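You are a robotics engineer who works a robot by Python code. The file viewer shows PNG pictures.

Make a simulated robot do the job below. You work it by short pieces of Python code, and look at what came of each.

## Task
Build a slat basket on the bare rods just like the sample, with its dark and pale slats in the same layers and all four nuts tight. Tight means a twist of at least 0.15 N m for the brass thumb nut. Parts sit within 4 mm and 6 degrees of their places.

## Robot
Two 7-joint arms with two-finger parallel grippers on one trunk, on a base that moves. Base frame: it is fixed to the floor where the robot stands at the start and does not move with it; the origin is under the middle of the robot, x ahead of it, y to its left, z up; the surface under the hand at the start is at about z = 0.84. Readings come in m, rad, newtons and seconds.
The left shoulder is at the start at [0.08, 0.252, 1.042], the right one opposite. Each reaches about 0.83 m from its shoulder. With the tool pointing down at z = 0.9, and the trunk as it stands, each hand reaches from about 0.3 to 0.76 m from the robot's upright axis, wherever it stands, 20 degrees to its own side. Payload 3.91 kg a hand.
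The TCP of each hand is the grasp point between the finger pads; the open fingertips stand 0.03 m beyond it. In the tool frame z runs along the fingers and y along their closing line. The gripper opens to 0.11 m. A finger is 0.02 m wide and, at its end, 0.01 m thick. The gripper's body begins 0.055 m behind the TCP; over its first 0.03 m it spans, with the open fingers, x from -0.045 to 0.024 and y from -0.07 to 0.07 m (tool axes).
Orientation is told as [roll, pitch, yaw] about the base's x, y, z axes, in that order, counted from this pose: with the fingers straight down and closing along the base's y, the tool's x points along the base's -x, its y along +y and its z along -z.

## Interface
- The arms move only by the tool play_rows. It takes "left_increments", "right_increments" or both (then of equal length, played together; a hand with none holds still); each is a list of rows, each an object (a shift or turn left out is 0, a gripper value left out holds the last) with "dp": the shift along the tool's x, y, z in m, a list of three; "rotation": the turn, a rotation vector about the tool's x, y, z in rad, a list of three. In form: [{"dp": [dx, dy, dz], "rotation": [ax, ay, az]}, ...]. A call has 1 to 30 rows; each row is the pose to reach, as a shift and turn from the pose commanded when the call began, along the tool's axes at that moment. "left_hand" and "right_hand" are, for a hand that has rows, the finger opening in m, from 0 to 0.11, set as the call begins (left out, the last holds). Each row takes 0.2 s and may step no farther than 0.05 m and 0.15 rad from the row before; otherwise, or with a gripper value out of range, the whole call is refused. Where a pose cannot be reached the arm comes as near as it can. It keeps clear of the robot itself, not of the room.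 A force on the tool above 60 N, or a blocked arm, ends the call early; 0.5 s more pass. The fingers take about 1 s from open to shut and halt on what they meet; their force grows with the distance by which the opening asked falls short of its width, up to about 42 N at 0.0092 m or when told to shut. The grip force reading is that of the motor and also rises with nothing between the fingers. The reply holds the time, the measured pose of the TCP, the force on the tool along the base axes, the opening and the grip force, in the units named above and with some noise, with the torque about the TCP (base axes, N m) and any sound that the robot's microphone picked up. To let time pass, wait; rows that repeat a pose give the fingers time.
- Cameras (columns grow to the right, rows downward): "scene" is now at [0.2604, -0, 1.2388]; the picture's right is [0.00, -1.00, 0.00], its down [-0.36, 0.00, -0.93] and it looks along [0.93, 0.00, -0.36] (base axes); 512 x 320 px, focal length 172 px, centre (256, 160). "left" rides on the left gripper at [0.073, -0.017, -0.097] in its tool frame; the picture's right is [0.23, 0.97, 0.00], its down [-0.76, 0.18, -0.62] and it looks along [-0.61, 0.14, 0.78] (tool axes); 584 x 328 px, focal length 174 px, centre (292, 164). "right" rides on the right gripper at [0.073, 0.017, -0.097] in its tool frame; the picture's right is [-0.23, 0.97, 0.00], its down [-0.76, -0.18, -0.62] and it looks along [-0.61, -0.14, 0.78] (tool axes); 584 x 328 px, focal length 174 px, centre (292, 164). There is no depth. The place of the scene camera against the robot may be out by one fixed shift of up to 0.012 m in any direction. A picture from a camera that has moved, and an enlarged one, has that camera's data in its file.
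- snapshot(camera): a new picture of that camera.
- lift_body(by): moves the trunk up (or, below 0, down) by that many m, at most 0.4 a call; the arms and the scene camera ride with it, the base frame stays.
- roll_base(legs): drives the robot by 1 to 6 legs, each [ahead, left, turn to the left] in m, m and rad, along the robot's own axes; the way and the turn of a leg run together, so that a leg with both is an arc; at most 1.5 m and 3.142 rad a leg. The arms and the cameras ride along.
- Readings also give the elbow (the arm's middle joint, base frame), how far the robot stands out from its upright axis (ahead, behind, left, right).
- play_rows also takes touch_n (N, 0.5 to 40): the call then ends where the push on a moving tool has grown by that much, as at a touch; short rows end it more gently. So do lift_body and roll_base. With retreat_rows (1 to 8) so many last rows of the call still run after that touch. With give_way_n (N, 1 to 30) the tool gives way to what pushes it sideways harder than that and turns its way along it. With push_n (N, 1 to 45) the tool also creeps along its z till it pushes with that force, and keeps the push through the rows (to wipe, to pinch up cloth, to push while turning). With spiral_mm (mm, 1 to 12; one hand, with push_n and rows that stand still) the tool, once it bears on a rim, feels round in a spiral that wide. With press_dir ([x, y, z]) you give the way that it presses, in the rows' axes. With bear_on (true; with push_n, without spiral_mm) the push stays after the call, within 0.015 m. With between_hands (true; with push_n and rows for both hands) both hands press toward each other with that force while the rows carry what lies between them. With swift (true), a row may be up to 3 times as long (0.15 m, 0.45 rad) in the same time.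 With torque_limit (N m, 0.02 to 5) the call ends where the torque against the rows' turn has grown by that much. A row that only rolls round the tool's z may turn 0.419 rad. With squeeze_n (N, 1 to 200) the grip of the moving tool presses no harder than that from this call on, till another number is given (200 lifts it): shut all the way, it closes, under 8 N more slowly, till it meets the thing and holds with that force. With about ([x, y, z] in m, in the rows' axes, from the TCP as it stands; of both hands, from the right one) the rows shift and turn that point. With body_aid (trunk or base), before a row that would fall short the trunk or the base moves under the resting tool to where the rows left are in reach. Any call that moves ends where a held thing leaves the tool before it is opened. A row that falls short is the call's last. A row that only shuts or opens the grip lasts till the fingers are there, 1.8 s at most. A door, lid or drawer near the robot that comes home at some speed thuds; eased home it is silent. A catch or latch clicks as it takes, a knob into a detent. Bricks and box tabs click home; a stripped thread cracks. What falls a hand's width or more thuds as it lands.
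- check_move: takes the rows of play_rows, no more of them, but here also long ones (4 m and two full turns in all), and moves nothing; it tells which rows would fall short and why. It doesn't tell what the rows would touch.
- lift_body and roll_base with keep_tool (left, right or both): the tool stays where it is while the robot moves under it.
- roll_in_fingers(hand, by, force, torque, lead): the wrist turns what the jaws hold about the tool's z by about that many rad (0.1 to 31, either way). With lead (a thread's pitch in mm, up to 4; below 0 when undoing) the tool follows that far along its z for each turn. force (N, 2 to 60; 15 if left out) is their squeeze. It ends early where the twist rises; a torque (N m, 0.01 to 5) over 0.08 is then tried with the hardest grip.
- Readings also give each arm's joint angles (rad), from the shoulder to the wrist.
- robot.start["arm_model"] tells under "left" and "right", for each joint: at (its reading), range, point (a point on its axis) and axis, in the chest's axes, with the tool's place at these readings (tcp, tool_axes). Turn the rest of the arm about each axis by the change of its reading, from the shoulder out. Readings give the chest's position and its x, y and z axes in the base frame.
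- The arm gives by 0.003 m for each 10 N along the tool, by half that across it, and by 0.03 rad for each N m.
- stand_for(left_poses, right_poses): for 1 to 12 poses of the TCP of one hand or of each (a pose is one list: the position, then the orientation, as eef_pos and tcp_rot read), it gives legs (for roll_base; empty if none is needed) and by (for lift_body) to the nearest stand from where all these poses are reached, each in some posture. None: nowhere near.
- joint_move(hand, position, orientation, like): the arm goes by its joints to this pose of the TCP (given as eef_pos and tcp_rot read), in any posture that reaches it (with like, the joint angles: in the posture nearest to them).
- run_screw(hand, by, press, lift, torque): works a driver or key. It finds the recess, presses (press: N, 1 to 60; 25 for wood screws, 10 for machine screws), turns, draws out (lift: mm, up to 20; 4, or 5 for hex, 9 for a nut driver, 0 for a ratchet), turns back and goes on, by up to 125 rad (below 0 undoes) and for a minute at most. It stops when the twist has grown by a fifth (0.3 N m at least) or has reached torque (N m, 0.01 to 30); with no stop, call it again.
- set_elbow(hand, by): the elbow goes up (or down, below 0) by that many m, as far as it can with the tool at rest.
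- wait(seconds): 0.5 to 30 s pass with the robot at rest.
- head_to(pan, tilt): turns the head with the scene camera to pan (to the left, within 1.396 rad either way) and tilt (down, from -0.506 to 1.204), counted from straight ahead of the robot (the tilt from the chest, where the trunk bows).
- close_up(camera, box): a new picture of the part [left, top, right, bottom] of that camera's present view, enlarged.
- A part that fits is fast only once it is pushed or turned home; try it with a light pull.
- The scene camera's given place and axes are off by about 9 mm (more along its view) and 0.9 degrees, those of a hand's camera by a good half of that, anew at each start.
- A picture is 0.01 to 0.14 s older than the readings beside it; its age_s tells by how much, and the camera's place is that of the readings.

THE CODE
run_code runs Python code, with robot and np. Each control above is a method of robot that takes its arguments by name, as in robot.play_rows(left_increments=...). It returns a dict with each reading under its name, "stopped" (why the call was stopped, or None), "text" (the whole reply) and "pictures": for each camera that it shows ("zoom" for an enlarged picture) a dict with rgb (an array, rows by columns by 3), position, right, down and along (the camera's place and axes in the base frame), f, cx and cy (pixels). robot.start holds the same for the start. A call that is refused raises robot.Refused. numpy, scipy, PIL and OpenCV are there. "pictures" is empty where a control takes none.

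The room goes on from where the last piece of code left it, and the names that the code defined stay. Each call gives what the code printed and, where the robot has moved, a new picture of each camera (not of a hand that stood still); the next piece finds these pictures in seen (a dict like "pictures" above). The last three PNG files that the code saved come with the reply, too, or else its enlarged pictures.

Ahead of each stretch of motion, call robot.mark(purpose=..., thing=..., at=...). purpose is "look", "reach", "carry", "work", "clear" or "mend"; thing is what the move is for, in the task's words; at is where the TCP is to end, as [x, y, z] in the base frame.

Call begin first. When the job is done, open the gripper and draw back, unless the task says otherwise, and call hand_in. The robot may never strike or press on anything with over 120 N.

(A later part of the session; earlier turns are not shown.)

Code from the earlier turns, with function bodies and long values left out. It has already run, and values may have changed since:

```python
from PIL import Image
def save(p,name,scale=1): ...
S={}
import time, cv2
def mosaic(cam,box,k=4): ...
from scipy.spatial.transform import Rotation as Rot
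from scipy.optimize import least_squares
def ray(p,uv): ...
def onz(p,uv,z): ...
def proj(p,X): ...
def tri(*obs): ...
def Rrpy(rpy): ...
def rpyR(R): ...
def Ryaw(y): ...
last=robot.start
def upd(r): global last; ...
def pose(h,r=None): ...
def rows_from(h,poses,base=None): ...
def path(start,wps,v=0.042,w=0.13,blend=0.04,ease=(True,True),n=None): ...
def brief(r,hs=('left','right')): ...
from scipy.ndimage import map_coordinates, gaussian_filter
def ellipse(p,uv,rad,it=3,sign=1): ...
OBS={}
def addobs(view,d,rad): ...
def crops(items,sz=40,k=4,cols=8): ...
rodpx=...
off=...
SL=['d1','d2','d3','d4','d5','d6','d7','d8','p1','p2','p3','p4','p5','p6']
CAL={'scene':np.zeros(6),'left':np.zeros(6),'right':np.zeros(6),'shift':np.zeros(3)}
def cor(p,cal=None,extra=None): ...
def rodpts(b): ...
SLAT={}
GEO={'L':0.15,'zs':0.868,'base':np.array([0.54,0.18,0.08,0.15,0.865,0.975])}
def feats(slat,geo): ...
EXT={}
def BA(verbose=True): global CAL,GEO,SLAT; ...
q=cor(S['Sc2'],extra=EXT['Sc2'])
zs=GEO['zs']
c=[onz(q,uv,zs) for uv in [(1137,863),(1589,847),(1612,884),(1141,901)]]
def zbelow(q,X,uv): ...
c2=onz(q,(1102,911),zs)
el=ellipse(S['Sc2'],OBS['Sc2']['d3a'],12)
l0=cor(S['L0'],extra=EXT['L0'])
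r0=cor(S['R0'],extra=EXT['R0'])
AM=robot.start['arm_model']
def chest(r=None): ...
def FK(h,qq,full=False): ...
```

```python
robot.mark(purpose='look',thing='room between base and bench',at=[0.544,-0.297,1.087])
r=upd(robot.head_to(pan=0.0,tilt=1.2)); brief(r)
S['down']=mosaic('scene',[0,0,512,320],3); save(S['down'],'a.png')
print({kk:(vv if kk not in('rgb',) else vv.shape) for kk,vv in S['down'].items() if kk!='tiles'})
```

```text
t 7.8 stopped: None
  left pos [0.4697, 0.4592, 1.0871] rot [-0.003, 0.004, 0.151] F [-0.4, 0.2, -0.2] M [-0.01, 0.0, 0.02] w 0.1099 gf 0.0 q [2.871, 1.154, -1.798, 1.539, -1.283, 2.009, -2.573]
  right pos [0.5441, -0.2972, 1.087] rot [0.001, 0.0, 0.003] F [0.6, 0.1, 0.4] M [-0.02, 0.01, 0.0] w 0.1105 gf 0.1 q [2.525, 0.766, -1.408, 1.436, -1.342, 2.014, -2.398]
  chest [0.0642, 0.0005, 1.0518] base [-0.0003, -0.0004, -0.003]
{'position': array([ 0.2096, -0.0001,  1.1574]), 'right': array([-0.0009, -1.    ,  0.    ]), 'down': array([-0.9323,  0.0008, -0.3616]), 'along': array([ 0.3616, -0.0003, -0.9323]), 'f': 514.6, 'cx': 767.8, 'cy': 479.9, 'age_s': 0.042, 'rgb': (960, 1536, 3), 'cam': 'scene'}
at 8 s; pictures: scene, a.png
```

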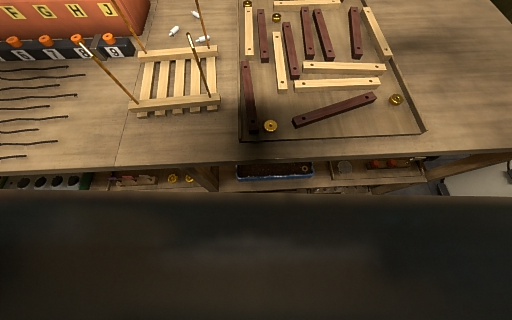

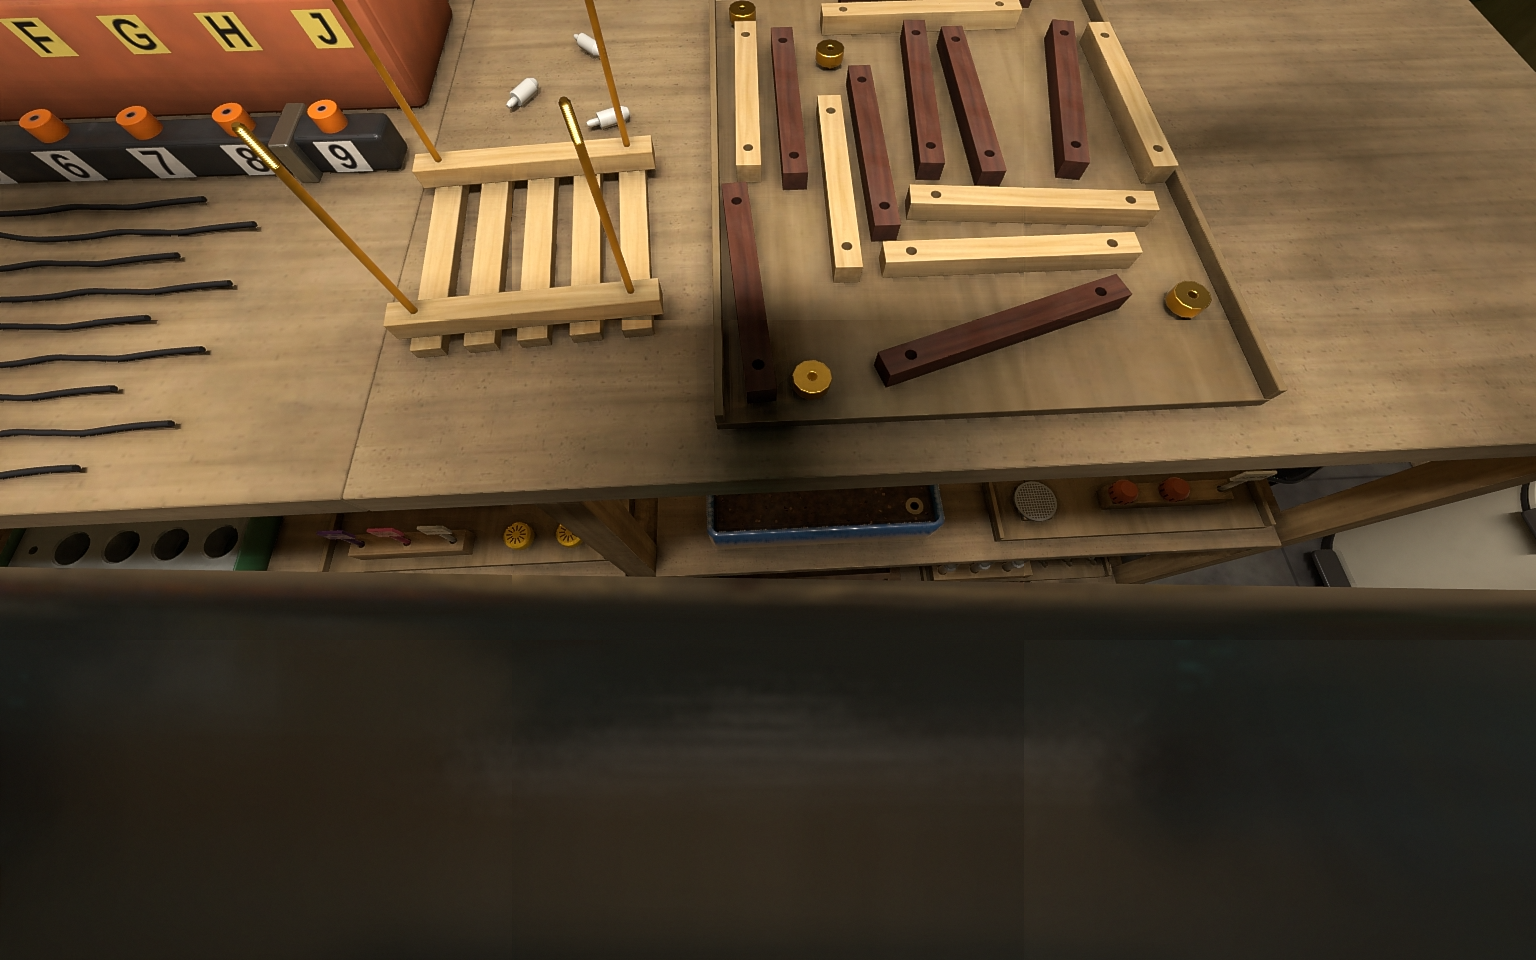

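```python
def autoobs(view,names=None,tol=0.004):
    p=S[view]; q=cor(p); F=feats(SLAT,GEO); o={}
    H,W=p['rgb'].shape[:2]
    for k in (names or [s+e for s in SLAT for e in 'ab']):
        X=F[k]; w=(X-q['position'])@q['along']
        if w<0.03: continue
        uv=proj(q,X); ring=proj(q,X+0.0041*np.c_[np.cos(np.arange(16)*np.pi/8),np.sin(np.arange(16)*np.pi/8),np.zeros(16)])
        rad=np.linalg.norm(ring-uv,axis=1).max()
        if not(rad*1.5<uv[0]<W-rad*1.5 and rad*1.5<uv[1]<H-rad*1.5) or rad<3: continue
        (_,_),(a0,b0),_=cv2.fitEllipse(ring.astype(np.float32))
        best=None
        for du in [(0,0)]+[(rad*.6*np.cos(t),rad*.6*np.sin(t)) for t in np.arange(6)*np.pi/3]:
            try: c,el,e,kf=ellipse(p,uv+du,rad)
            except Exception: continue
            if abs(el[0]/a0-1)<0.15 and abs(el[1]/b0-1)<0.12 and e<0.45+rad*0.01 and kf>0.75 and np.linalg.norm(c-uv)<tol/w*q['f']:
                best=c;break
        if best is not None:o[k]=best
    OBS.setdefault(view,{}).update(o); return o
print(len(autoobs('down')))
OBS['down'].update({'NRt':np.array([564.,101.5]),'NLt':np.array([237.,127.])})
Image.fromarray(np.hstack([crops([(S['Sc2'],(840,1200),[]),(S['Sc2'],(1950,1160),[]),(S['Sc2'],(1610,730),[]),(S['Sc2'],(1430,500),[]),(S['L0'],(700,330),[]),(S['L0'],(130,560),[]),(S['R0'],(560,470),[]),(S['R0'],(650,760),[])],130,3,4)])).save('a.png')
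del OBS['down']['NRt'],OBS['down']['NLt']
BA()
```

```text
25
Sc2 36 rms 0.26 worst NRb 1.56 ext [-0.0022 -0.0541  0.0463 -0.2553  0.0096 -0.1707]
L0 23 rms 0.17 worst NRb 0.56 ext [ 0.0686 -0.0561 -0.0895  0.1958 -0.0493 -0.176 ]
R0 24 rms 0.39 worst FRb 2.66 ext [0.0036 0.0035 0.0036 0.0297 0.0291 0.0443]
L1 7 rms 0.73 worst NLb 2.54 ext [-0.0746  0.0498  0.0865 -0.1576  0.0786  0.1628]
Sc1 4 rms 0.31 worst FLt 0.46 ext [ 0.0292 -0.0314  0.0254  0.0079 -0.1361 -0.1337]
down 25 rms 0.09 worst d2a 0.18 ext [-0.025   0.091  -0.0742  0.5834  0.0391  0.067 ]
scene [  5.9091   0.5965  -2.789    3.5523  -4.3385 -14.0148]
left [ 1.188   0.2321  1.5374  7.2013  7.318  10.1703]
right [ 1.7386  1.8097 -0.4523  6.5437  9.9319 -3.415 ]
shift [ 3.215   4.3855 -1.5433]
{'L': np.float64(0.15016142445556166), 'zs': np.float64(0.8664784817936411), 'base': array([0.5321, 0.1832, 0.1314, 0.1501, 0.8682, 0.9964])}
sd right [2.0425 2.1516 2.1162 0.8373 1.0453 0.9762] sd geo [0.1904 2.1011 2.132  1.9477 1.1169 0.1881 2.0981 2.0776]
at 8 s; pictures: a.png
```

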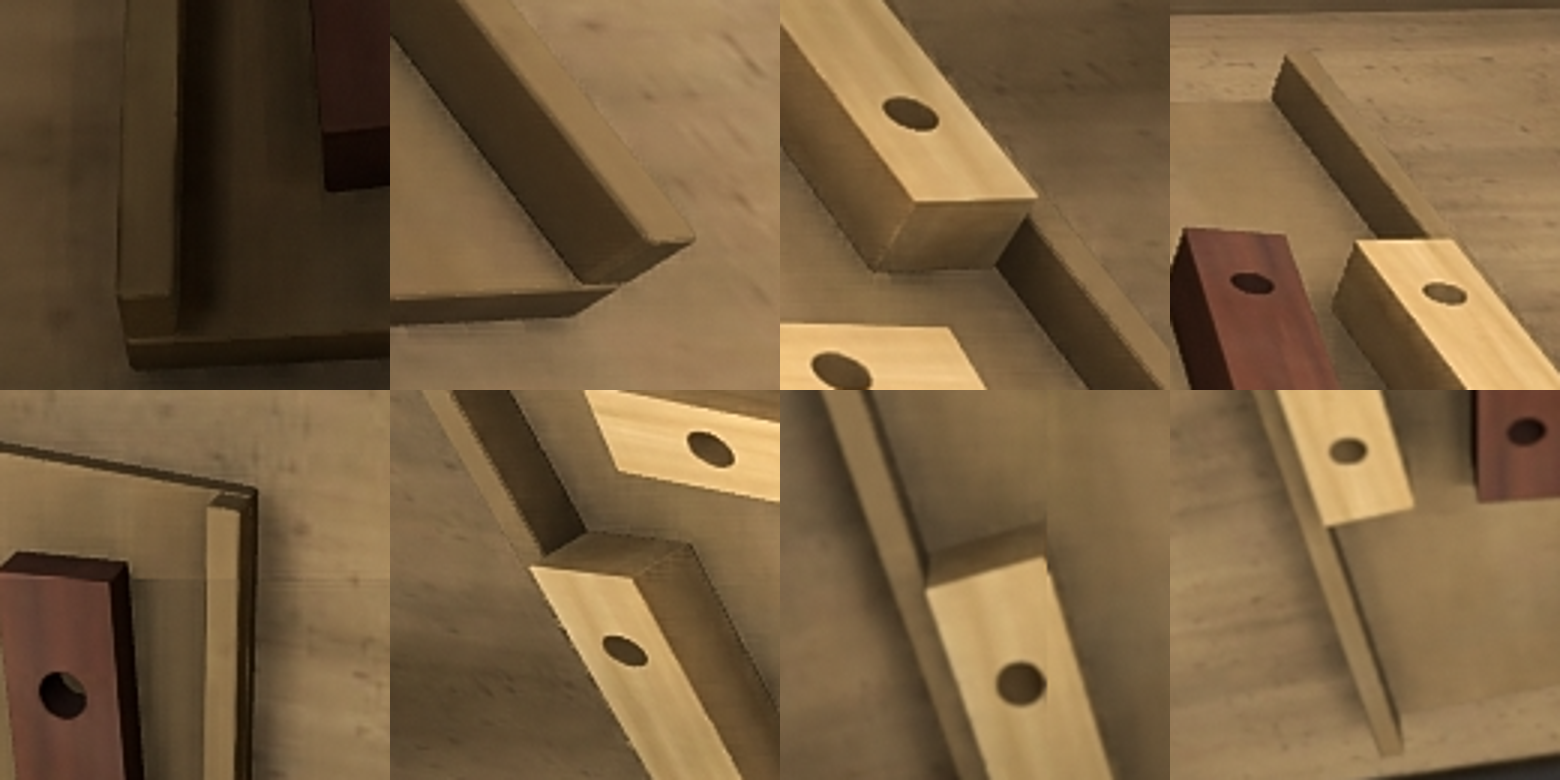

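```python
def rod_(a,t):
    K=np.array([[0,-a[2],a[1]],[a[2],0,-a[0]],[-a[1],a[0],0]]); return np.eye(3)+np.sin(t)*K+(1-np.cos(t))*K@K
ARM={h:dict(ax=np.array([np.array(a)/np.linalg.norm(a) for a in AM[h]['axis']]),pt=np.array(AM[h]['point']),at=np.array(AM[h]['at']),rg=np.array(AM[h]['range']),tcp=np.array(AM[h]['tcp']),T=np.array(AM[h]['tool_axes']).T) for h in AM}
def fk(h,qq):
    m=ARM[h]; R=np.eye(3); t=np.zeros(3); ax=np.zeros((7,3));pt=np.zeros((7,3))
    for i in range(7):
        a,p=m['ax'][i],m['pt'][i]; ax[i]=R@a; pt[i]=R@p+t
        Ri=rod_(a,qq[i]-m['at'][i]); t=t+R@(p-Ri@p); R=R@Ri
    return R@m['tcp']+t,R@m['T'],ax,pt
def ik(h,P,R,q0,it=60,j7free=False):
    m=ARM[h]; qq=np.array(q0,float); lo,hi=m['rg'][:,0].copy(),m['rg'][:,1].copy()
    if j7free: lo[6],hi[6]=-9,9
    for k in range(it):
        p,Rr,ax,pt=fk(h,qq); E=R@Rr.T
        e=np.r_[P-p,0.2*Rot.from_matrix(E).as_rotvec()]
        J=np.vstack([np.cross(ax,p-pt).T,0.2*ax.T])
        Ji=J.T@np.linalg.inv(J@J.T+1e-4*np.eye(6))
        g=0.02/np.maximum(qq-lo+0.15,0.1)**2-0.02/np.maximum(hi-qq+0.15,0.1)**2; g[6]=0
        dq=Ji@e+((np.eye(7)-Ji@J)@g if k<it-8 else 0)
        dq*=min(1,0.3/max(np.abs(dq).max(),1e-9)); qq=np.clip(qq+dq,lo,hi)
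    return qq,np.linalg.norm(e),pt
CH0=(np.array([0.064,0.0005,1.0518]),chest()[1])
def chest_at(b):
    Rb=Rot.from_euler('z',b[2]).as_matrix(); return Rb@CH0[0]+[b[0],b[1],0],Rb@CH0[1]
def reach(h,b,P,R,q0=None):
    cp,cR=chest_at(b); q0=q0 if q0 is not None else [2.0,0.6,-0.9,1.5,-0.9,1.5,-1.5]
    qq,e,pt=ik(h,cR.T@(np.array(P)-cp),cR.T@R,q0,j7free=True)
    rg=ARM[h]['rg']; return qq,e,cp+cR@pt[3],np.minimum(qq-rg[:,0],rg[:,1]-qq)[:6].min()
NUT={'A':[0.4715,-0.302],'B':[0.40,-0.028],'C':[0.7476,-0.051],'D':[0.8126,0.03]}
def tasks():
    T={s:[*SLAT[s][:2],0.884] for s in SL}; T.update({'n'+k:[*v,0.884] for k,v in NUT.items()})
    F=rodpts(GEO['base'])
    for n,a,b_ in(('R','NR','FR'),('L','NL','FL'),('N','NR','NL'),('F','FR','FL')):
        c=(F[a+'t']+F[b_+'t'])/2; T[n+'hi']=[c[0],c[1],1.035]; T[n+'lo']=[c[0],c[1],0.91]
    for n in('NR','NL','FR','FL'): T[n]=[*F[n+'t'][:2],1.03]
    return T
T=tasks()
for b in ([0,0,0.55],[0,0,0.8],[0,-0.05,0.9],[0,0.05,0.7]):
    print('stand',b)
    for k,P in T.items():
        qq,e,el,mg=reach('right',b,P,Ryaw(0)); print('  %-4s err %.3f margin %.2f'%(k,e,mg),np.round(qq,2),np.round(el,2))
```

```text
-0.66  2.01 -1.46  1.54 -2.  ] [ 0.47 -0.35  1.08]
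  d6   err 0.000 margin 0.45 [ 1.25  1.71 -0.66  1.73 -1.47  1.55 -2.26] [ 0.48 -0.35  1.08]
  d7   err 0.000 margin 0.62 [ 1.15  1.89 -0.74  1.76 -1.33  1.38 -2.37] [ 0.45 -0.36  1.12]
  d8   err 0.000 margin 0.32 [ 2.12  1.25 -1.36  0.8  -1.7   1.69 -2.79] [ 0.55 -0.23  1.04]
  p1   err 0.000 margin 0.10 [ 1.55  2.24 -1.12  2.41 -1.35  1.28 -2.12] [ 0.33 -0.42  1.16]
  p2   err 0.000 margin 0.30 [ 1.47  2.21 -1.11  2.22 -1.32  1.25 -2.28] [ 0.35 -0.41  1.16]
  p3   err 0.000 margin 0.50 [ 1.25  2.06 -1.06  1.56 -1.16  1.26 -2.8 ] [ 0.41 -0.38  1.16]
  p4   err 0.000 margin 0.31 [ 2.07  1.28 -1.37  1.66 -1.58  1.69 -1.97] [ 0.55 -0.25  1.04]
  p5   err 0.000 margin 0.36 [ 1.35  1.66 -0.69  2.15 -1.48  1.59 -1.82] [ 0.48 -0.34  1.06]
  p6   err 0.000 margin 0.30 [ 2.    1.36 -1.25  1.1  -1.68  1.71 -2.61] [ 0.53 -0.27  1.03]
  nA   err 0.000 margin 0.00 [ 2.14  2.56 -1.44  2.36 -1.48  1.65 -2.54] [ 0.2  -0.45  1.05]
  nB   err 0.081 margin 0.00 [ 1.56  1.57 -0.79  2.51 -1.4   1.64 -1.16] [ 0.5  -0.33  1.05]
  nC   err 0.000 margin 0.30 [ 1.98  1.36 -1.26  1.46 -1.62  1.71 -2.25] [ 0.53 -0.27  1.03]
  nD   err 0.000 margin 0.36 [ 2.21  1.01 -1.55  0.96 -1.59  1.64 -2.39] [ 0.57 -0.16  1.05]
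  Rhi  err 0.000 margin 0.16 [ 2.64  1.04 -1.61  1.9  -1.21  1.85 -1.44] [ 0.55 -0.18  1.13]
  Rlo  err 0.000 margin 0.32 [ 2.27  1.13 -1.51  2.05 -1.46  1.69 -1.41] [ 0.56 -0.2   1.06]
  Lhi  err 0.000 margin 0.26 [ 2.6   0.61 -1.67  1.52 -1.22  1.74 -1.42] [ 0.54 -0.04  1.16]
  Llo  err 0.000 margin 0.41 [ 2.34  0.67 -1.65  1.67 -1.43  1.59 -1.35] [ 0.56 -0.05  1.09]
  Nhi  err 0.000 margin 0.23 [ 2.61  0.82 -1.55  1.95 -1.15  1.78 -1.16] [ 0.55 -0.11  1.15]
  Nlo  err 0.000 margin 0.39 [ 2.33  0.87 -1.58  2.1  -1.42  1.62 -1.11] [ 0.57 -0.11  1.08]
  Fhi  err 0.000 margin 0.22 [ 2.62  0.79 -1.72  1.46 -1.27  1.79 -1.66] [ 0.55 -0.1   1.15]
  Flo  err 0.000 margin 0.37 [ 2.32  0.87 -1.63  1.61 -1.46  1.63 -1.6 ] [ 0.57 -0.11  1.08]
  NR   err 0.000 margin 0.18 [ 2.61  1.04 -1.5   2.13 -1.12  1.83 -1.19] [ 0.55 -0.18  1.13]
  NL   err 0.000 margin 0.28 [ 2.59  0.6  -1.59  1.74 -1.18  1.72 -1.17] [ 0.54 -0.04  1.16]
  FR   err 0.000 margin 0.17 [ 2.64  1.   -1.69  1.64 -1.29  1.84 -1.69] [ 0.55 -0.17  1.13]
  FL   err 0.000 margin 0.27 [ 2.58  0.57 -1.75  1.24 -1.25  1.74 -1.68] [ 0.54 -0.03  1.16]
stand [0, -0.05, 0.9]
  d1   err 0.074 margin 0.00 [ 1.77  2.33 -1.19  2.51 -1.37  1.37 -1.84] [ 0.33 -0.45  1.13]
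  d2   err 0.000 margin 0.48 [ 1.28  2.09 -1.05  1.71 -1.2   1.25 -2.57] [ 0.43 -0.39  1.16]
  d3   err 0.000 margin 0.11 [ 1.88  1.41 -1.15  2.41 -1.49  1.7  -1.24] [ 0.55 -0.28  1.03]
  d4   err 0.000 margin 0.29 [ 1.85  1.43 -1.13  1.75 -1.59  1.71 -1.93] [ 0.55 -0.29  1.03]
  d5   err 0.000 margin 0.48 [ 1.2   1.8  -0.66  2.04 -1.41  1.46 -1.92] [ 0.49 -0.36  1.1 ]
  d6   err 0.000 margin 0.57 [ 1.16  1.83 -0.69  1.78 -1.38  1.44 -2.2 ] [ 0.49 -0.36  1.11]
  d7   err 0.000 margin 0.59 [ 1.19  1.97 -0.83  1.81 -1.29  1.32 -2.3 ] [ 0.47 -0.37  1.14]
  d8   err 0.000 margin 0.30 [ 2.01  1.35 -1.23  0.91 -1.72  1.71 -2.7 ] [ 0.56 -0.26  1.04]
  p1   err 0.000 margin 0.05 [ 1.6   2.27 -1.15  2.46 -1.36  1.29 -2.  ] [ 0.36 -0.44  1.15]
  p2   err 0.000 margin 0.24 [ 1.53  2.25 -1.15  2.27 -1.33  1.26 -2.18] [ 0.37 -0.43  1.16]
  p3   err 0.000 margin 0.42 [ 1.33  2.15 -1.17  1.65 -1.16  1.23 -2.72] [ 0.42 -0.4   1.17]
  p4   err 0.000 margin 0.30 [ 2.02  1.33 -1.31  1.67 -1.59  1.7  -1.91] [ 0.56 -0.25  1.03]
  p5   err 0.000 margin 0.35 [ 1.28  1.72 -0.66  2.17 -1.46  1.54 -1.74] [ 0.51 -0.35  1.08]
  p6   err 0.000 margin 0.29 [ 1.84  1.44 -1.08  1.18 -1.68  1.72 -2.52] [ 0.55 -0.29  1.03]
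  nA   err 0.025 margin 0.00 [ 2.23  2.57 -1.44  2.44 -1.49  1.72 -2.43] [ 0.25 -0.48  1.03]
  nB   err 0.074 margin 0.00 [ 1.7   1.5  -0.92  2.51 -1.41  1.68 -1.02] [ 0.54 -0.31  1.04]
  nC   err 0.000 margin 0.29 [ 1.88  1.42 -1.15  1.5  -1.62  1.72 -2.18] [ 0.55 -0.28  1.03]
  nD   err 0.000 margin 0.35 [ 2.19  1.07 -1.52  0.99 -1.6   1.65 -2.33] [ 0.58 -0.17  1.05]
  Rhi  err 0.000 margin 0.15 [ 2.65  1.06 -1.62  1.87 -1.22  1.86 -1.39] [ 0.57 -0.18  1.13]
  Rlo  err 0.000 margin 0.32 [ 2.26  1.14 -1.51  2.02 -1.46  1.69 -1.36] [ 0.58 -0.2   1.06]
  Lhi  err 0.000 margin 0.26 [ 2.6   0.62 -1.7   1.45 -1.23  1.75 -1.41] [ 0.54 -0.04  1.16]
  Llo  err 0.000 margin 0.41 [ 2.33  0.69 -1.65  1.6  -1.43  1.6  -1.34] [ 0.56 -0.05  1.09]
  Nhi  err 0.000 margin 0.23 [ 2.61  0.82 -1.57  1.9  -1.17  1.78 -1.13] [ 0.56 -0.11  1.15]
  Nlo  err 0.000 margin 0.38 [ 2.32  0.88 -1.59  2.05 -1.42  1.62 -1.07] [ 0.58 -0.11  1.08]
  Fhi  err 0.000 margin 0.21 [ 2.62  0.81 -1.73  1.42 -1.28  1.79 -1.63] [ 0.56 -0.1   1.15]
  Flo  err 0.000 margin 0.37 [ 2.31  0.89 -1.63  1.57 -1.47  1.64 -1.57] [ 0.58 -0.11  1.08]
  NR   err 0.000 margin 0.17 [ 2.62  1.05 -1.52  2.09 -1.14  1.83 -1.13] [ 0.57 -0.18  1.13]
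  NL   err 0.000 margin 0.28 [ 2.59  0.61 -1.62  1.67 -1.2   1.73 -1.16] [ 0.54 -0.04  1.16]
  FR   err 0.000 margin 0.16 [ 2.64  1.03 -1.7   1.61 -1.31  1.84 -1.64] [ 0.57 -0.17  1.13]
  FL   err 0.000 margin 0.26 [ 2.58  0.58 -1.77  1.16 -1.26  1.75 -1.67] [ 0.54 -0.03  1.16]
stand [0, 0.05, 0.7]
  d1   err 0.028 margin 0.00 [ 1.67  2.3  -1.17  2.51 -1.38  1.32 -2.12] [ 0.26 -0.41  1.14]
  d2   err 0.000 margin 0.64 [ 1.13  1.9  -0.79  1.53 -1.27  1.37 -2.72] [ 0.41 -0.35  1.13]
  d3   err 0.000 margin 0.09 [ 1.86  1.42 -1.12  2.42 -1.49  1.71 -1.44] [ 0.49 -0.29  1.03]
  d4   err 0.000 margin 0.30 [ 2.01  1.33 -1.3   1.7  -1.59  1.7  -2.08] [ 0.51 -0.26  1.03]
  d5   err 0.000 margin 0.38 [ 1.38  1.62 -0.72  1.96 -1.51  1.63 -2.08] [ 0.45 -0.33  1.06]
  d6   err 0.000 margin 0.34 [ 1.48  1.58 -0.8   1.67 -1.56  1.67 -2.35] [ 0.46 -0.33  1.04]
  d7   err 0.000 margin 0.50 [ 1.19  1.75 -0.66  1.68 -1.43  1.51 -2.44] [ 0.43 -0.35  1.09]
  d8   err 0.000 margin 0.34 [ 2.18  1.1  -1.45  0.62 -1.68  1.66 -2.93] [ 0.54 -0.19  1.05]
  p1   err 0.000 margin 0.17 [ 1.49  2.21 -1.08  2.35 -1.34  1.26 -2.24] [ 0.31 -0.39  1.16]
  p2   err 0.000 margin 0.37 [ 1.39  2.16 -1.04  2.14 -1.3   1.25 -2.39] [ 0.33 -0.38  1.16]
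  p3   err 0.000 margin 0.61 [ 1.16  1.96 -0.91  1.44 -1.2   1.33 -2.88] [ 0.4  -0.36  1.14]
  p4   err 0.000 margin 0.32 [ 2.12  1.24 -1.42  1.63 -1.58  1.68 -2.05] [ 0.53 -0.23  1.04]
  p5   err 0.000 margin 0.36 [ 1.44  1.6  -0.76  2.12 -1.5   1.64 -1.91] [ 0.46 -0.33  1.05]
  p6   err 0.000 margin 0.32 [ 2.11  1.26 -1.38  1.   -1.67  1.69 -2.71] [ 0.52 -0.24  1.04]
  nA   err 0.000 margin 0.08 [ 1.91  2.49 -1.41  2.26 -1.42  1.46 -2.66] [ 0.19 -0.42  1.1 ]
  nB   err 0.083 margin 0.00 [ 1.41  1.67 -0.66  2.51 -1.39  1.57 -1.34] [ 0.44 -0.34  1.07]
  nC   err 0.000 margin 0.31 [ 2.07  1.29 -1.36  1.41 -1.61  1.7  -2.33] [ 0.52 -0.25  1.04]
  nD   err 0.000 margin 0.37 [ 2.22  0.93 -1.57  0.9  -1.57  1.63 -2.47] [ 0.55 -0.14  1.06]
  Rhi  err 0.000 margin 0.16 [ 2.64  1.03 -1.6   1.91 -1.2   1.84 -1.51] [ 0.53 -0.19  1.13]
  Rlo  err 0.000 margin 0.32 [ 2.27  1.11 -1.52  2.07 -1.45  1.68 -1.48] [ 0.54 -0.2   1.06]
  Lhi  err 0.000 margin 0.27 [ 2.6   0.6  -1.65  1.58 -1.2   1.74 -1.45] [ 0.53 -0.04  1.16]
  Llo  err 0.000 margin 0.42 [ 2.34  0.66 -1.64  1.72 -1.42  1.59 -1.38] [ 0.55 -0.05  1.09]
  Nhi  err 0.000 margin 0.23 [ 2.61  0.81 -1.53  2.   -1.13  1.77 -1.21] [ 0.54 -0.12  1.15]
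  Nlo  err 0.000 margin 0.36 [ 2.33  0.87 -1.57  2.15 -1.41  1.62 -1.16] [ 0.55 -0.12  1.08]
  Fhi  err 0.000 margin 0.23 [ 2.61  0.77 -1.71  1.49 -1.26  1.78 -1.7 ] [ 0.54 -0.1   1.15]
  Flo  err 0.000 margin 0.38 [ 2.32  0.84 -1.63  1.64 -1.46  1.63 -1.64] [ 0.56 -0.11  1.08]
  NR   err 0.000 margin 0.18 [ 2.61  1.05 -1.49  2.15 -1.1   1.83 -1.26] [ 0.53 -0.19  1.13]
  NL   err 0.000 margin 0.29 [ 2.59  0.6  -1.57  1.81 -1.17  1.72 -1.2 ] [ 0.53 -0.04  1.16]
  FR   err 0.000 margin 0.18 [ 2.63  0.98 -1.69  1.65 -1.28  1.83 -1.75] [ 0.54 -0.17  1.13]
  FL   err 0.000 margin 0.27 [ 2.58  0.55 -1.73  1.29 -1.24  1.74 -1.7 ] [ 0.53 -0.03  1.16]
at 8 s; pictures: none, as the robot has not moved
```

```python
for b in ([0,0.08,0.35],[0,0.12,0.35],[0,0.06,0.42],[0,0.12,0.45]):
    print('stand',b); o=[]
    for k in ['d1','d2','d3','d5','p1','p3','p4','nA','nB','nC','Lhi','Fhi','Rhi','FL','NR']:
        qq,e,el,mg=reach('right',b,T[k],Ryaw(0)); o.append('%s e%.0f m%.2f j4 %.1f j7 %.1f|'%(k,e*1000,mg,qq[3],qq[6]))
    print(' '.join(o))
```

```text
stand [0, 0.08, 0.35]
d1 e0 m0.11 j4 2.4 j7 -2.0| d2 e0 m0.33 j4 1.3 j7 -2.7| d3 e0 m0.35 j4 2.2 j7 -1.6| d5 e0 m0.37 j4 1.7 j7 -2.2| p1 e0 m0.30 j4 2.2 j7 -2.1| p3 e0 m0.32 j4 1.2 j7 -2.8| p4 e0 m0.42 j4 1.3 j7 -2.2| nA e0 m0.36 j4 2.2 j7 -2.6| nB e0 m0.02 j4 2.5 j7 -1.4| nC e0 m0.41 j4 1.0 j7 -2.5| Lhi e0 m0.31 j4 1.2 j7 -1.7| Fhi e0 m0.29 j4 1.1 j7 -2.0| Rhi e0 m0.27 j4 1.6 j7 -1.7| FL e0 m0.28 j4 0.8 j7 -2.0| NR e0 m0.28 j4 1.9 j7 -1.5|
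stand [0, 0.12, 0.35]
d1 e0 m0.13 j4 2.4 j7 -2.2| d2 e0 m0.33 j4 1.2 j7 -2.8| d3 e0 m0.29 j4 2.2 j7 -1.6| d5 e0 m0.35 j4 1.7 j7 -2.2| p1 e0 m0.38 j4 2.1 j7 -2.3| p3 e0 m0.32 j4 1.1 j7 -3.0| p4 e0 m0.41 j4 1.3 j7 -2.2| nA e0 m0.44 j4 2.1 j7 -2.7| nB e10 m0.00 j4 2.5 j7 -1.5| nC e0 m0.40 j4 1.0 j7 -2.5| Lhi e0 m0.31 j4 1.4 j7 -1.7| Fhi e0 m0.29 j4 1.2 j7 -1.9| Rhi e0 m0.25 j4 1.7 j7 -1.8| FL e0 m0.30 j4 1.0 j7 -1.9| NR e0 m0.26 j4 2.0 j7 -1.5|
stand [0, 0.06, 0.42]
d1 e0 m0.06 j4 2.5 j7 -1.9| d2 e0 m0.31 j4 1.4 j7 -2.7| d3 e0 m0.31 j4 2.2 j7 -1.5| d5 e0 m0.35 j4 1.7 j7 -2.1| p1 e0 m0.30 j4 2.2 j7 -2.1| p3 e0 m0.30 j4 1.3 j7 -2.8| p4 e0 m0.42 j4 1.3 j7 -2.1| nA e0 m0.30 j4 2.2 j7 -2.5| nB e6 m0.00 j4 2.5 j7 -1.3| nC e0 m0.40 j4 1.1 j7 -2.4| Lhi e0 m0.31 j4 1.2 j7 -1.7| Fhi e0 m0.29 j4 1.1 j7 -1.9| Rhi e0 m0.27 j4 1.7 j7 -1.7| FL e0 m0.28 j4 0.8 j7 -2.0| NR e0 m0.27 j4 1.9 j7 -1.4|
stand [0, 0.12, 0.45]
d1 e0 m0.09 j4 2.4 j7 -2.2| d2 e0 m0.29 j4 1.3 j7 -2.8| d3 e0 m0.21 j4 2.3 j7 -1.6| d5 e0 m0.31 j4 1.8 j7 -2.2| p1 e0 m0.33 j4 2.2 j7 -2.3| p3 e0 m0.29 j4 1.2 j7 -3.0| p4 e0 m0.38 j4 1.5 j7 -2.2| nA e0 m0.34 j4 2.1 j7 -2.8| nB e37 m0.00 j4 2.5 j7 -1.5| nC e0 m0.38 j4 1.2 j7 -2.5| Lhi e0 m0.30 j4 1.5 j7 -1.6| Fhi e0 m0.27 j4 1.4 j7 -1.9| Rhi e0 m0.22 j4 1.8 j7 -1.7| FL e0 m0.29 j4 1.2 j7 -1.8| NR e0 m0.22 j4 2.1 j7 -1.5|
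at 8 s; pictures: none, as the robot has not moved
```

```python
def as_if(b,P,yaw):
    bx,by,bt=last['robot x, y, heading']
    d=Rot.from_euler('z',bt-b[2]).apply(np.array(P)-[b[0],b[1],0])+[bx,by,0]
    return d,Ryaw(yaw+bt-b[2])
def chk(b,seq):
    ps=[as_if(b,T[k] if isinstance(k,str) else k,y) for k,y in seq]
    return robot.check_move(right_increments=rows_from('right',ps))['text']
b=[0,0.08,0.35]
print(chk(b,[([0.444,-0.167,0.98],-1.2),('d1',-1.2),([0.444,-0.167,1.04],-1.2),('Lhi',0.13),('Llo',0.13),('Lhi',0.13),('Nhi',-1.44),('Nlo',-1.44),('Nhi',-1.44),('Fhi',-1.44),('Flo',-1.44),('Fhi',-1.44),('NL',-0.5),('FL',-0.5)]))
print(chk(b,[([0.697,-0.26,0.98],-0.133),('d2',-0.133),([0.697,-0.26,1.04],-0.133),('Rhi',0.13),('Rlo',0.13),('Rhi',0.13),([0.693,-0.312,0.98],0.06),('p3',0.06)]))
print(chk(b,[([0.4,-0.028,0.98],-0.133),('nB',-0.133)]))
```

```text
every row is in reach
every row is in reach
every row is in reach
at 8 s; pictures: scene
```

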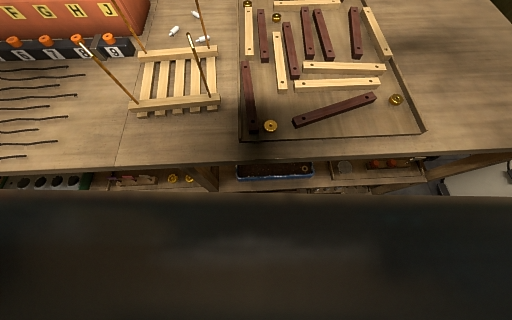

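```python
robot.mark(purpose='reach',thing='first dark slat',at=[0.613,-0.012,1.087])
r=upd(robot.roll_base(legs=[[0.014,0.079,0.353]])); brief(r); print(r['stands out'])
r=upd(robot.head_to(pan=-0.6,tilt=0.7)); brief(r)
S['R1']=mosaic('right',[0,0,584,246],4); S['Sc3']=mosaic('scene',[85,50,427,264],6)
save(S['R1'],'a.png'); Image.fromarray(S['Sc3']['rgb']).resize((1536,960),Image.LANCZOS).save('b.png')
```

```text
t 9.6 stopped: None
  left pos [0.2774, 0.6734, 1.0882] rot [-0.002, 0.001, 0.512] F [-0.4, 1.2, 1.1] M [-0.02, 0.04, 0.0] w 0.1099 gf 0.1 q [2.871, 1.155, -1.796, 1.541, -1.283, 2.009, -2.573]
  right pos [0.6141, -0.007, 1.0858] rot [-0.001, 0.001, 0.361] F [-0.2, -0.5, -0.4] M [0.04, 0.04, 0.02] w 0.1105 gf 0.1 q [2.525, 0.766, -1.408, 1.436, -1.342, 2.014, -2.398]
  chest [0.0604, 0.1005, 1.0506] base [0.0015, 0.0806, 0.359]
[0.596, 0.315, 0.611, 0.533]
t 11.0 stopped: None
  left pos [0.2775, 0.6733, 1.0883] rot [-0.002, 0.001, 0.512] F [0.1, 0.3, 0.0] M [-0.02, 0.01, 0.01] w 0.1099 gf 0.0 q [2.871, 1.155, -1.796, 1.541, -1.283, 2.009, -2.573]
  right pos [0.6144, -0.007, 1.0856] rot [-0.001, 0.001, 0.361] F [-0.2, -0.3, 0.0] M [0.01, 0.02, 0.04] w 0.1105 gf 0.0 q [2.525, 0.766, -1.408, 1.436, -1.342, 2.014, -2.398]
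  chest [0.0606, 0.1004, 1.0506] base [0.0015, 0.0808, 0.361]
at 11 s; pictures: scene, right, left, b.png
```

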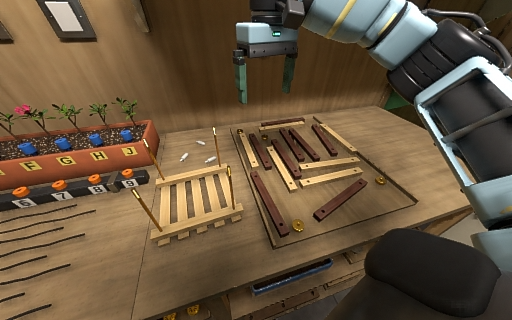

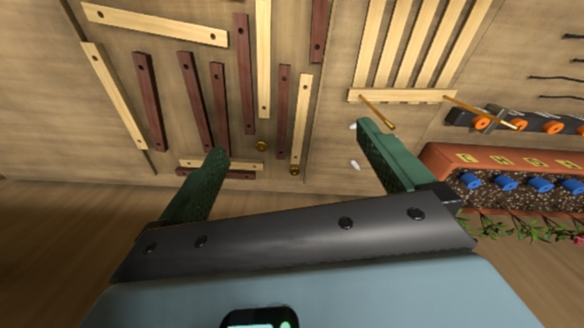

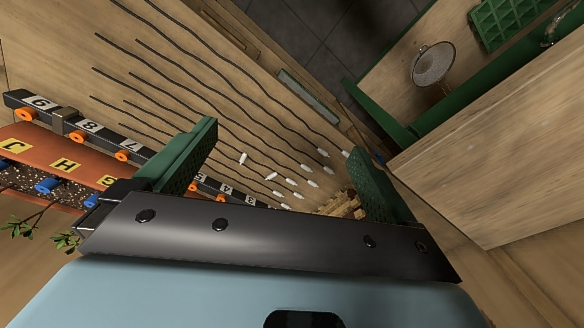

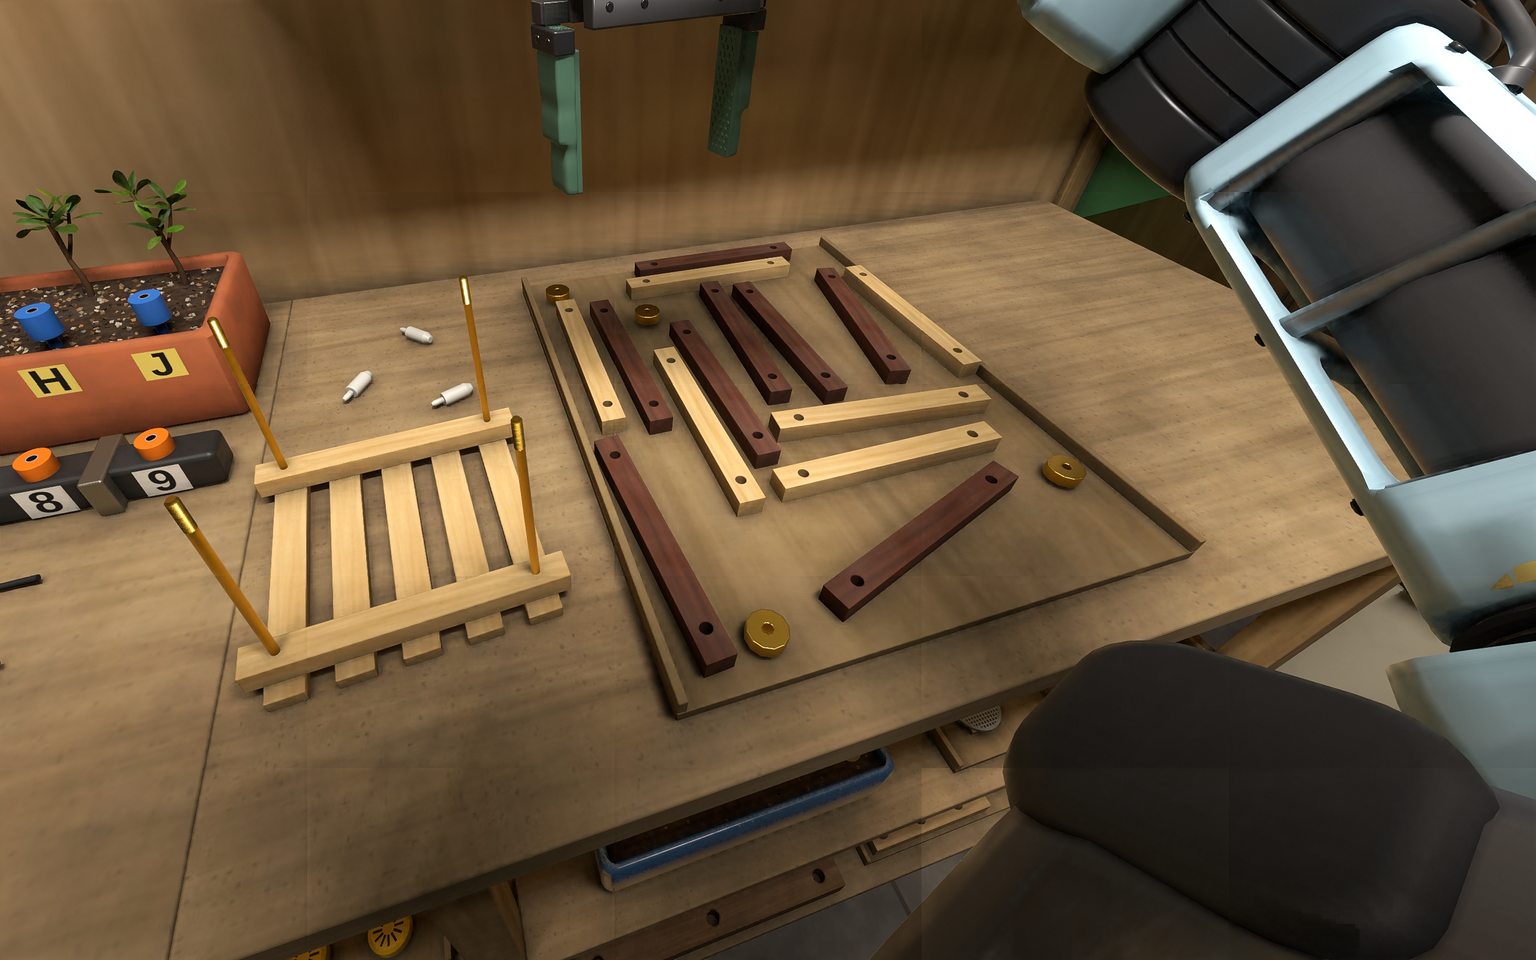

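```python
for v in S: S[v].setdefault('head',0.0); S[v].setdefault('stand',0)
for v in('R1','Sc3'): S[v]['head']=0.361; S[v]['stand']=1
STAND=1
_mos=mosaic
def shot(name,cam,box,k):
    p=_mos(cam,box,k); p['head']=last['robot x, y, heading'][2]; p['stand']=STAND; p['tool']=pose('right'); S[name]=p; return p
ODO={0:np.zeros(3),1:np.zeros(3)}
def cor(p,cal=None,extra=None,odo=None):
    cal=cal or CAL; c=cal[p['cam']]; odo=odo or ODO
    A=np.stack([p['right'],p['down'],p['along']],1); U,_,V=np.linalg.svd(A); A=U@V
    o=p['position']+A@c[:3]
    if p['cam']=='scene': o=o+rod_([0,0,1],p['head'])@cal['shift']
    A=A@Rot.from_rotvec(c[3:]).as_matrix()
    if extra is not None:
        o=o+extra[:3]; A=Rot.from_rotvec(extra[3:]).as_matrix()@A
    d=odo[p['stand']]; Rz=rod_([0,0,1],d[2]); o=Rz@o+[d[0],d[1],0]; A=Rz@A
    q=dict(p); q.update(position=o,right=A[:,0],down=A[:,1],along=A[:,2]); return q
def rodedges(p,q,xy,zs_,rad=0.003,tol=0.004):
    """mid points of a rod's outline at heights zs_"""
    im=p['rgb']; H,W=im.shape[:2]; out=[]
    for z in zs_:
        X=np.r_[xy,z]; w=(X-q['position'])@q['along']
        if w<0.02: continue
        a=proj(q,X); t=proj(q,X+[0,0,0.001])-a
        if np.linalg.norm(t)<0.25*0.001*q['f']/w: continue
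        t/=np.linalg.norm(t); n=np.array([-t[1],t[0]])
        d=X-q['position']; s=np.array([-d[1],d[0],0]); s/=np.linalg.norm(s)
        hw=abs((proj(q,X+rad*s)-a)@n); m=hw*(1.6+tol/rad)
        if not(m+3<a[0]<W-m-3 and m+3<a[1]<H-m-3): continue
        u=np.arange(-m,m,0.25); pts=a-0.5+u[:,None,None]*n+np.arange(-3,3.1,1)[None,:,None]*t
        x0,y0=np.maximum(pts.reshape(-1,2).min(0).astype(int)-2,0); x1,y1=pts.reshape(-1,2).max(0).astype(int)+3
        sub=im[y0:y1,x0:x1].astype(float)
        c=np.stack([map_coordinates(sub[...,k],[pts[...,1]-y0,pts[...,0]-x0],order=1,mode='nearest').mean(1) for k in range(3)],1)
        sig=gaussian_filter(c[:,2],2); g=np.gradient(sig); br=(c[:,2]+2)/(c[:,0]+2)
        best=None
        for k in range(int(2*hw*0.8/0.25),int(2*hw*1.15/0.25)+1):
            sc=np.minimum(-g[:-k],g[k:]); i=sc.argmax()
            sc2=(-g[:-k]+g[k:])*(sc>0.4*sc[i]); i=sc2.argmax()
            if best is None or sc2[i]>best[0]: best=(sc2[i],i,k,sc[i])
        _,i,k,mn=best
        if mn>0.6 and max(br[i+8],br[i+k-8])<0.38: out.append((z,a+n*(u[i]+u[i+k])/2,n,k*0.25/hw*rad))
    return out
LINES={}
def autorods(view,zs_,names=('NR','NL','FR','FL'),tol=0.004):
    q=cor(S[view]); F=rodpts(GEO['base']); o=[]
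    for n in names:
        e=rodedges(S[view],q,F[n+'t'][:2],zs_,tol=tol)
        o+=[(n,*x) for x in e]
    LINES[view]=o; OBS.setdefault(view,{}); return o
def BA(verbose=True,show=None):
    global CAL,SLAT,GEO,ODO
    views=list(OBS); sl=list(SLAT); st=list(ODO)
    x0=np.r_[CAL['scene'],CAL['left'],CAL['right'],CAL['shift'],GEO['L'],GEO['zs'],GEO['base'],np.concatenate([SLAT[s] for s in sl]),np.concatenate([ODO[s] for s in st]),np.concatenate([EXT.get(v,np.zeros(6)) for v in views])]
    def un(x):
        cal={'scene':x[:6],'left':x[6:12],'right':x[12:18],'shift':x[18:21]}; geo={'L':x[21],'zs':x[22],'base':x[23:29]}
        slat={s:x[29+3*i:32+3*i] for i,s in enumerate(sl)}; n=29+3*len(sl)
        odo={s:x[n+3*i:n+3*i+3] for i,s in enumerate(st)}; n+=3*len(st)
        return cal,geo,slat,odo,{v:x[n+6*i:n+6*i+6] for i,v in enumerate(views)}
    def res(x,rep=False):
        cal,geo,slat,odo,ext=un(x); F=feats(slat,geo); o=[]
        for v in views:
            ks=list(OBS[v]); q=cor(S[v],cal,ext[v],odo); msg=v
            if ks:
                X=np.array([F[k] for k in ks]); e=proj(q,X)-np.array([OBS[v][k] for k in ks]); pm=q['f']/((X-q['position'])@q['along'])
                sg=np.hypot(np.array([1.2 if k[0] in 'NF' else 0.25 for k in ks]),0.00005*pm); o.append((e/sg[:,None]).ravel())
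                msg+=' n%d rms %.2f worst %s %.2f'%(len(ks),np.sqrt((e**2).mean()),ks[np.abs(e).max(1).argmax()],np.abs(e).max())
            Ls=LINES.get(v)
            if Ls:
                X=np.array([[*F[l[0]+'t'][:2],l[1]] for l in Ls]); e=((proj(q,X)-np.array([l[2] for l in Ls]))*np.array([l[3] for l in Ls])).sum(1)
                o.append(e/0.6); msg+=' | rods n%d med %.2f max %.2f'%(len(Ls),np.median(np.abs(e)),np.abs(e).max())
            o.append(ext[v]/np.r_[[0.0002]*3,[0.0005]*3])
            if rep and (show is None or v in show): print(msg,'ext',np.round(ext[v]*1000,2))
        o+=[cal['scene']/np.r_[.005,.005,.007,[.009]*3],cal['left']/np.r_[[.003]*3,[.005]*3],cal['right']/np.r_[[.003]*3,[.005]*3],cal['shift']/.006,[(geo['L']-geo['base'][3])/0.0001,(geo['L']-0.15)/0.0002]]
        o+=[odo[s]/(1e-6 if s==STAND else ODOSD) for s in st]
        return np.concatenate(o)
    so=least_squares(res,x0,loss='soft_l1',f_scale=1.5,x_scale=1e-3,max_nfev=40)
    CAL,GEO,SLAT,ODO,e=un(so.x); EXT.update(e)
    if verbose:
        res(so.x,True); sd=np.sqrt(np.diag(np.linalg.inv(so.jac.T@so.jac)))
        for k in CAL: print(k,np.round(CAL[k]*1000,2))
        print('odo',{k:np.round(v*1000,2) for k,v in ODO.items()})
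        print('L %.4f zs %.4f'%(GEO['L'],GEO['zs']),'base',GEO['base']); print('sd right',np.round(sd[12:18]*1000,2),'sd geo',np.round(sd[21:29]*1000,2))
ODOSD=np.array([0.002,0.002,0.003])
for v in('R1','Sc3'): print(v,len(autoobs(v,tol=0.008)))
BA(False)
for v in('R1','Sc3'): print(v,len(autoobs(v,tol=0.002)))
for v in('R1','Sc3','Sc2','Sc1','down','L0','L1','R0'):
    o=autorods(v,np.arange(0.88,0.97,0.015),tol=0.002); print(v,len(o),np.round(np.median([x[4] for x in o])*1000,2) if o else None)
BA()
z=robot.close_up(camera='scene',box=[215,0,335,110])['pictures']['zoom']; z.update(cam='scene',head=0.361,stand=1); S['hand']=z; save(z,'a.png',3)
```

```text
R1 21
Sc3 27
R1 21
Sc3 27
R1 11 4.95
Sc3 24 5.21
Sc2 24 5.15
Sc1 12 5.15
down 23 5.14
L0 23 5.01
L1 12 5.25
R0 2 5.21
Sc2 n36 rms 0.25 worst NRb 1.53 | rods n24 med 0.18 max 0.47 ext [-0.66 -0.13  0.12 -0.31  0.27 -0.41]
L0 n23 rms 0.16 worst FLb 0.55 | rods n23 med 0.15 max 1.66 ext [ 0.12 -0.06 -0.08  0.44 -0.12 -0.37]
R0 n24 rms 0.49 worst FRb 3.32 | rods n2 med 0.08 max 0.09 ext [ 0.22  0.11  0.25  0.58 -0.18 -0.  ]
L1 n7 rms 0.85 worst NLb 2.42 | rods n12 med 0.26 max 0.49 ext [-0.13  0.05  0.07 -0.38  0.15  0.35]
Sc1 n4 rms 0.46 worst NLb 1.08 | rods n12 med 0.10 max 0.35 ext [ 0.09  0.01  0.11  0.13 -0.44 -0.12]
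down n25 rms 0.08 worst p3b 0.23 | rods n23 med 0.12 max 1.70 ext [ 0.01  0.02 -0.28  0.66  0.06 -0.18]
R1 n21 rms 0.09 worst d3b 0.27 | rods n11 med 0.15 max 0.66 ext [-0.14 -0.18 -0.24 -0.59  0.06  0.06]
Sc3 n27 rms 0.12 worst p3b 0.37 | rods n24 med 0.08 max 0.58 ext [ 0.14  0.17 -0.01  0.05 -0.08  0.37]
scene [  4.45   1.79  -1.8    3.55  -4.78 -13.93]
left [ 1.45 -0.43  0.97  7.22  7.46 10.11]
right [ 1.38  0.46 -0.8   6.47 10.55 -2.94]
shift [3.13 3.16 0.17]
odo {0: array([-0.14,  1.13,  0.65]), 1: array([ 0., -0., -0.])}
L 0.1501 zs 0.8667 base [0.5308 0.1849 0.1322 0.1501 0.8685 0.9966]
sd right [1.99 1.96 2.03 0.55 0.87 0.96] sd geo [0.14 2.07 1.93 1.97 1.22 0.14 2.08 2.06]
at 11 s; pictures: a.png
```

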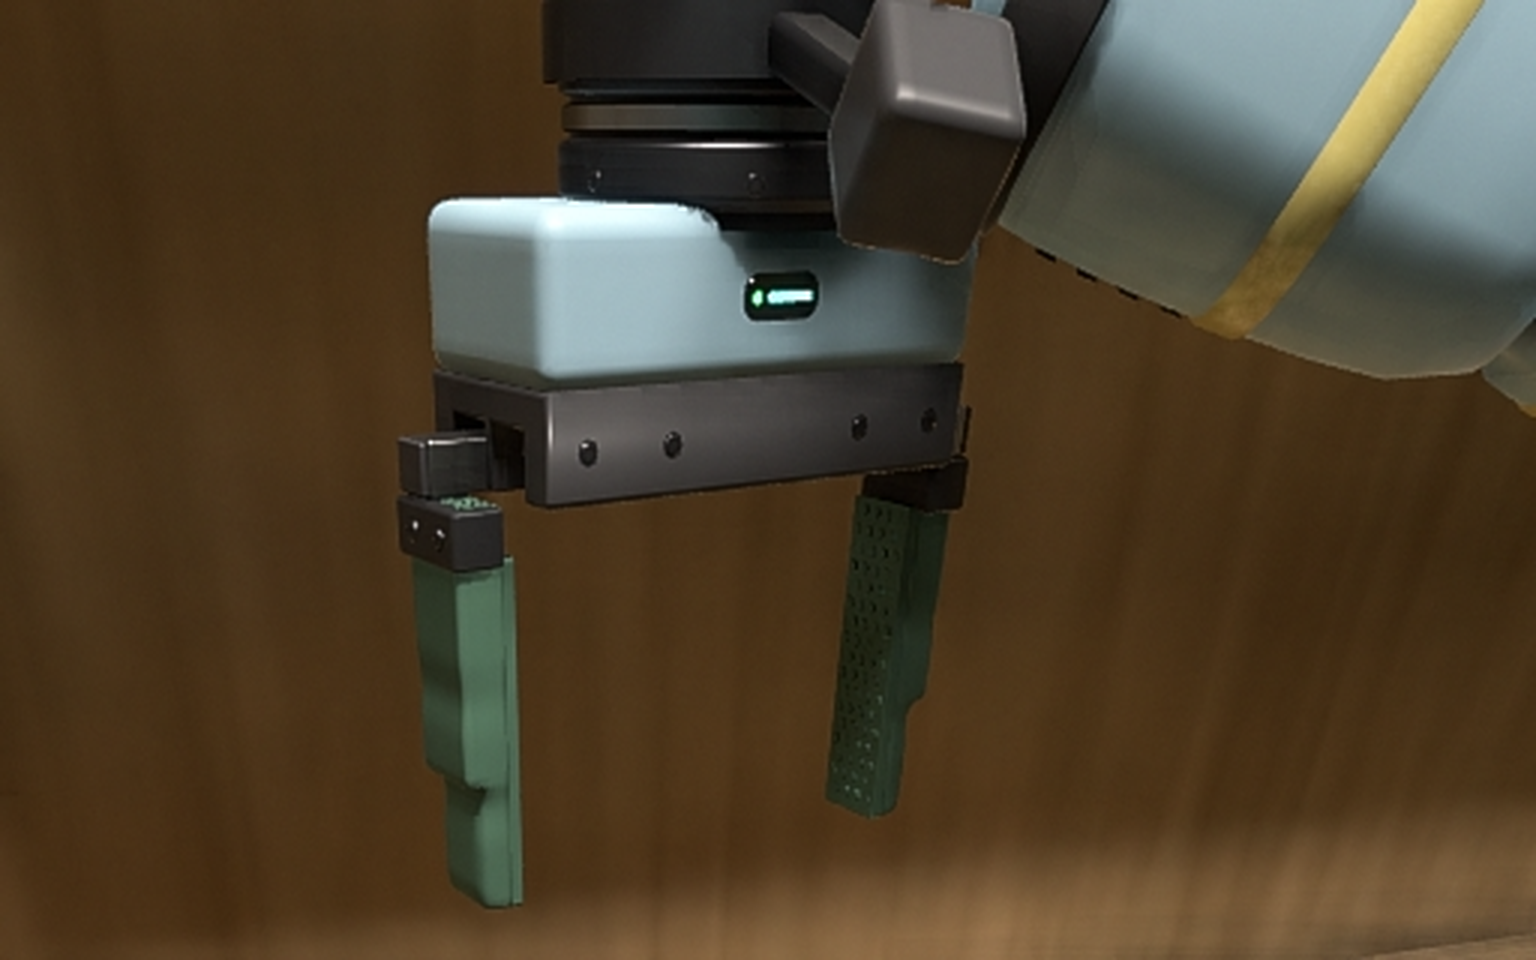

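```python
q=cor(S['hand']); rc=S['R1']; tp,tR=pose('right')
A=np.stack([rc['right'],rc['down'],rc['along']],1); o=rc['position']
MOUNT=(tR.T@(o-tp),tR.T@A); print(MOUNT)
im=np.array(Image.fromarray(S['hand']['rgb']).resize((1536,960),Image.LANCZOS))
def dot(X,c=(0,255,0)):
    uv=proj(q,X)*3; cv2.drawMarker(im,(int(uv[0]),int(uv[1])),c,cv2.MARKER_CROSS,14,2)
dot(o,(255,0,0))
import itertools
def box(w,h,d0,d1,c):
    V=[o+A@np.array([sx*w,sy*h,dz]) for sx,sy,dz in itertools.product((-1,1),(-1,1),(d0,d1))]
    for i in range(8):
        for j in range(i):
            if bin(i^j).count('1')==1: cv2.line(im,tuple((proj(q,V[i])*3).astype(int)),tuple((proj(q,V[j])*3).astype(int)),c,1)
    return np.array([tR.T@(v-tp) for v in V])
print(box(0.014,0.012,-0.003,-0.027,(0,255,0)))
for sy in(-1,1):
    for sx in(-1,1):
        for yy in (0.055,0.065): dot(tp+tR@[sx*0.01,sy*yy,0.03],(255,255,0))
Image.fromarray(im).save('a.png')
```

```text
(array([ 0.0742,  0.0189, -0.0985]), array([[-0.227 , -0.7608, -0.608 ],
       [ 0.9739, -0.1784, -0.1403],
       [-0.0018, -0.6239,  0.7815]]))
[[ 0.0883  0.0078 -0.0934]
 [ 0.1029  0.0112 -0.1121]
 [ 0.07    0.0035 -0.1084]
 [ 0.0846  0.0069 -0.1271]
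 [ 0.0819  0.0351 -0.0934]
 [ 0.0965  0.0385 -0.1122]
 [ 0.0637  0.0308 -0.1084]
 [ 0.0783  0.0342 -0.1272]]
at 11 s; pictures: a.png
```

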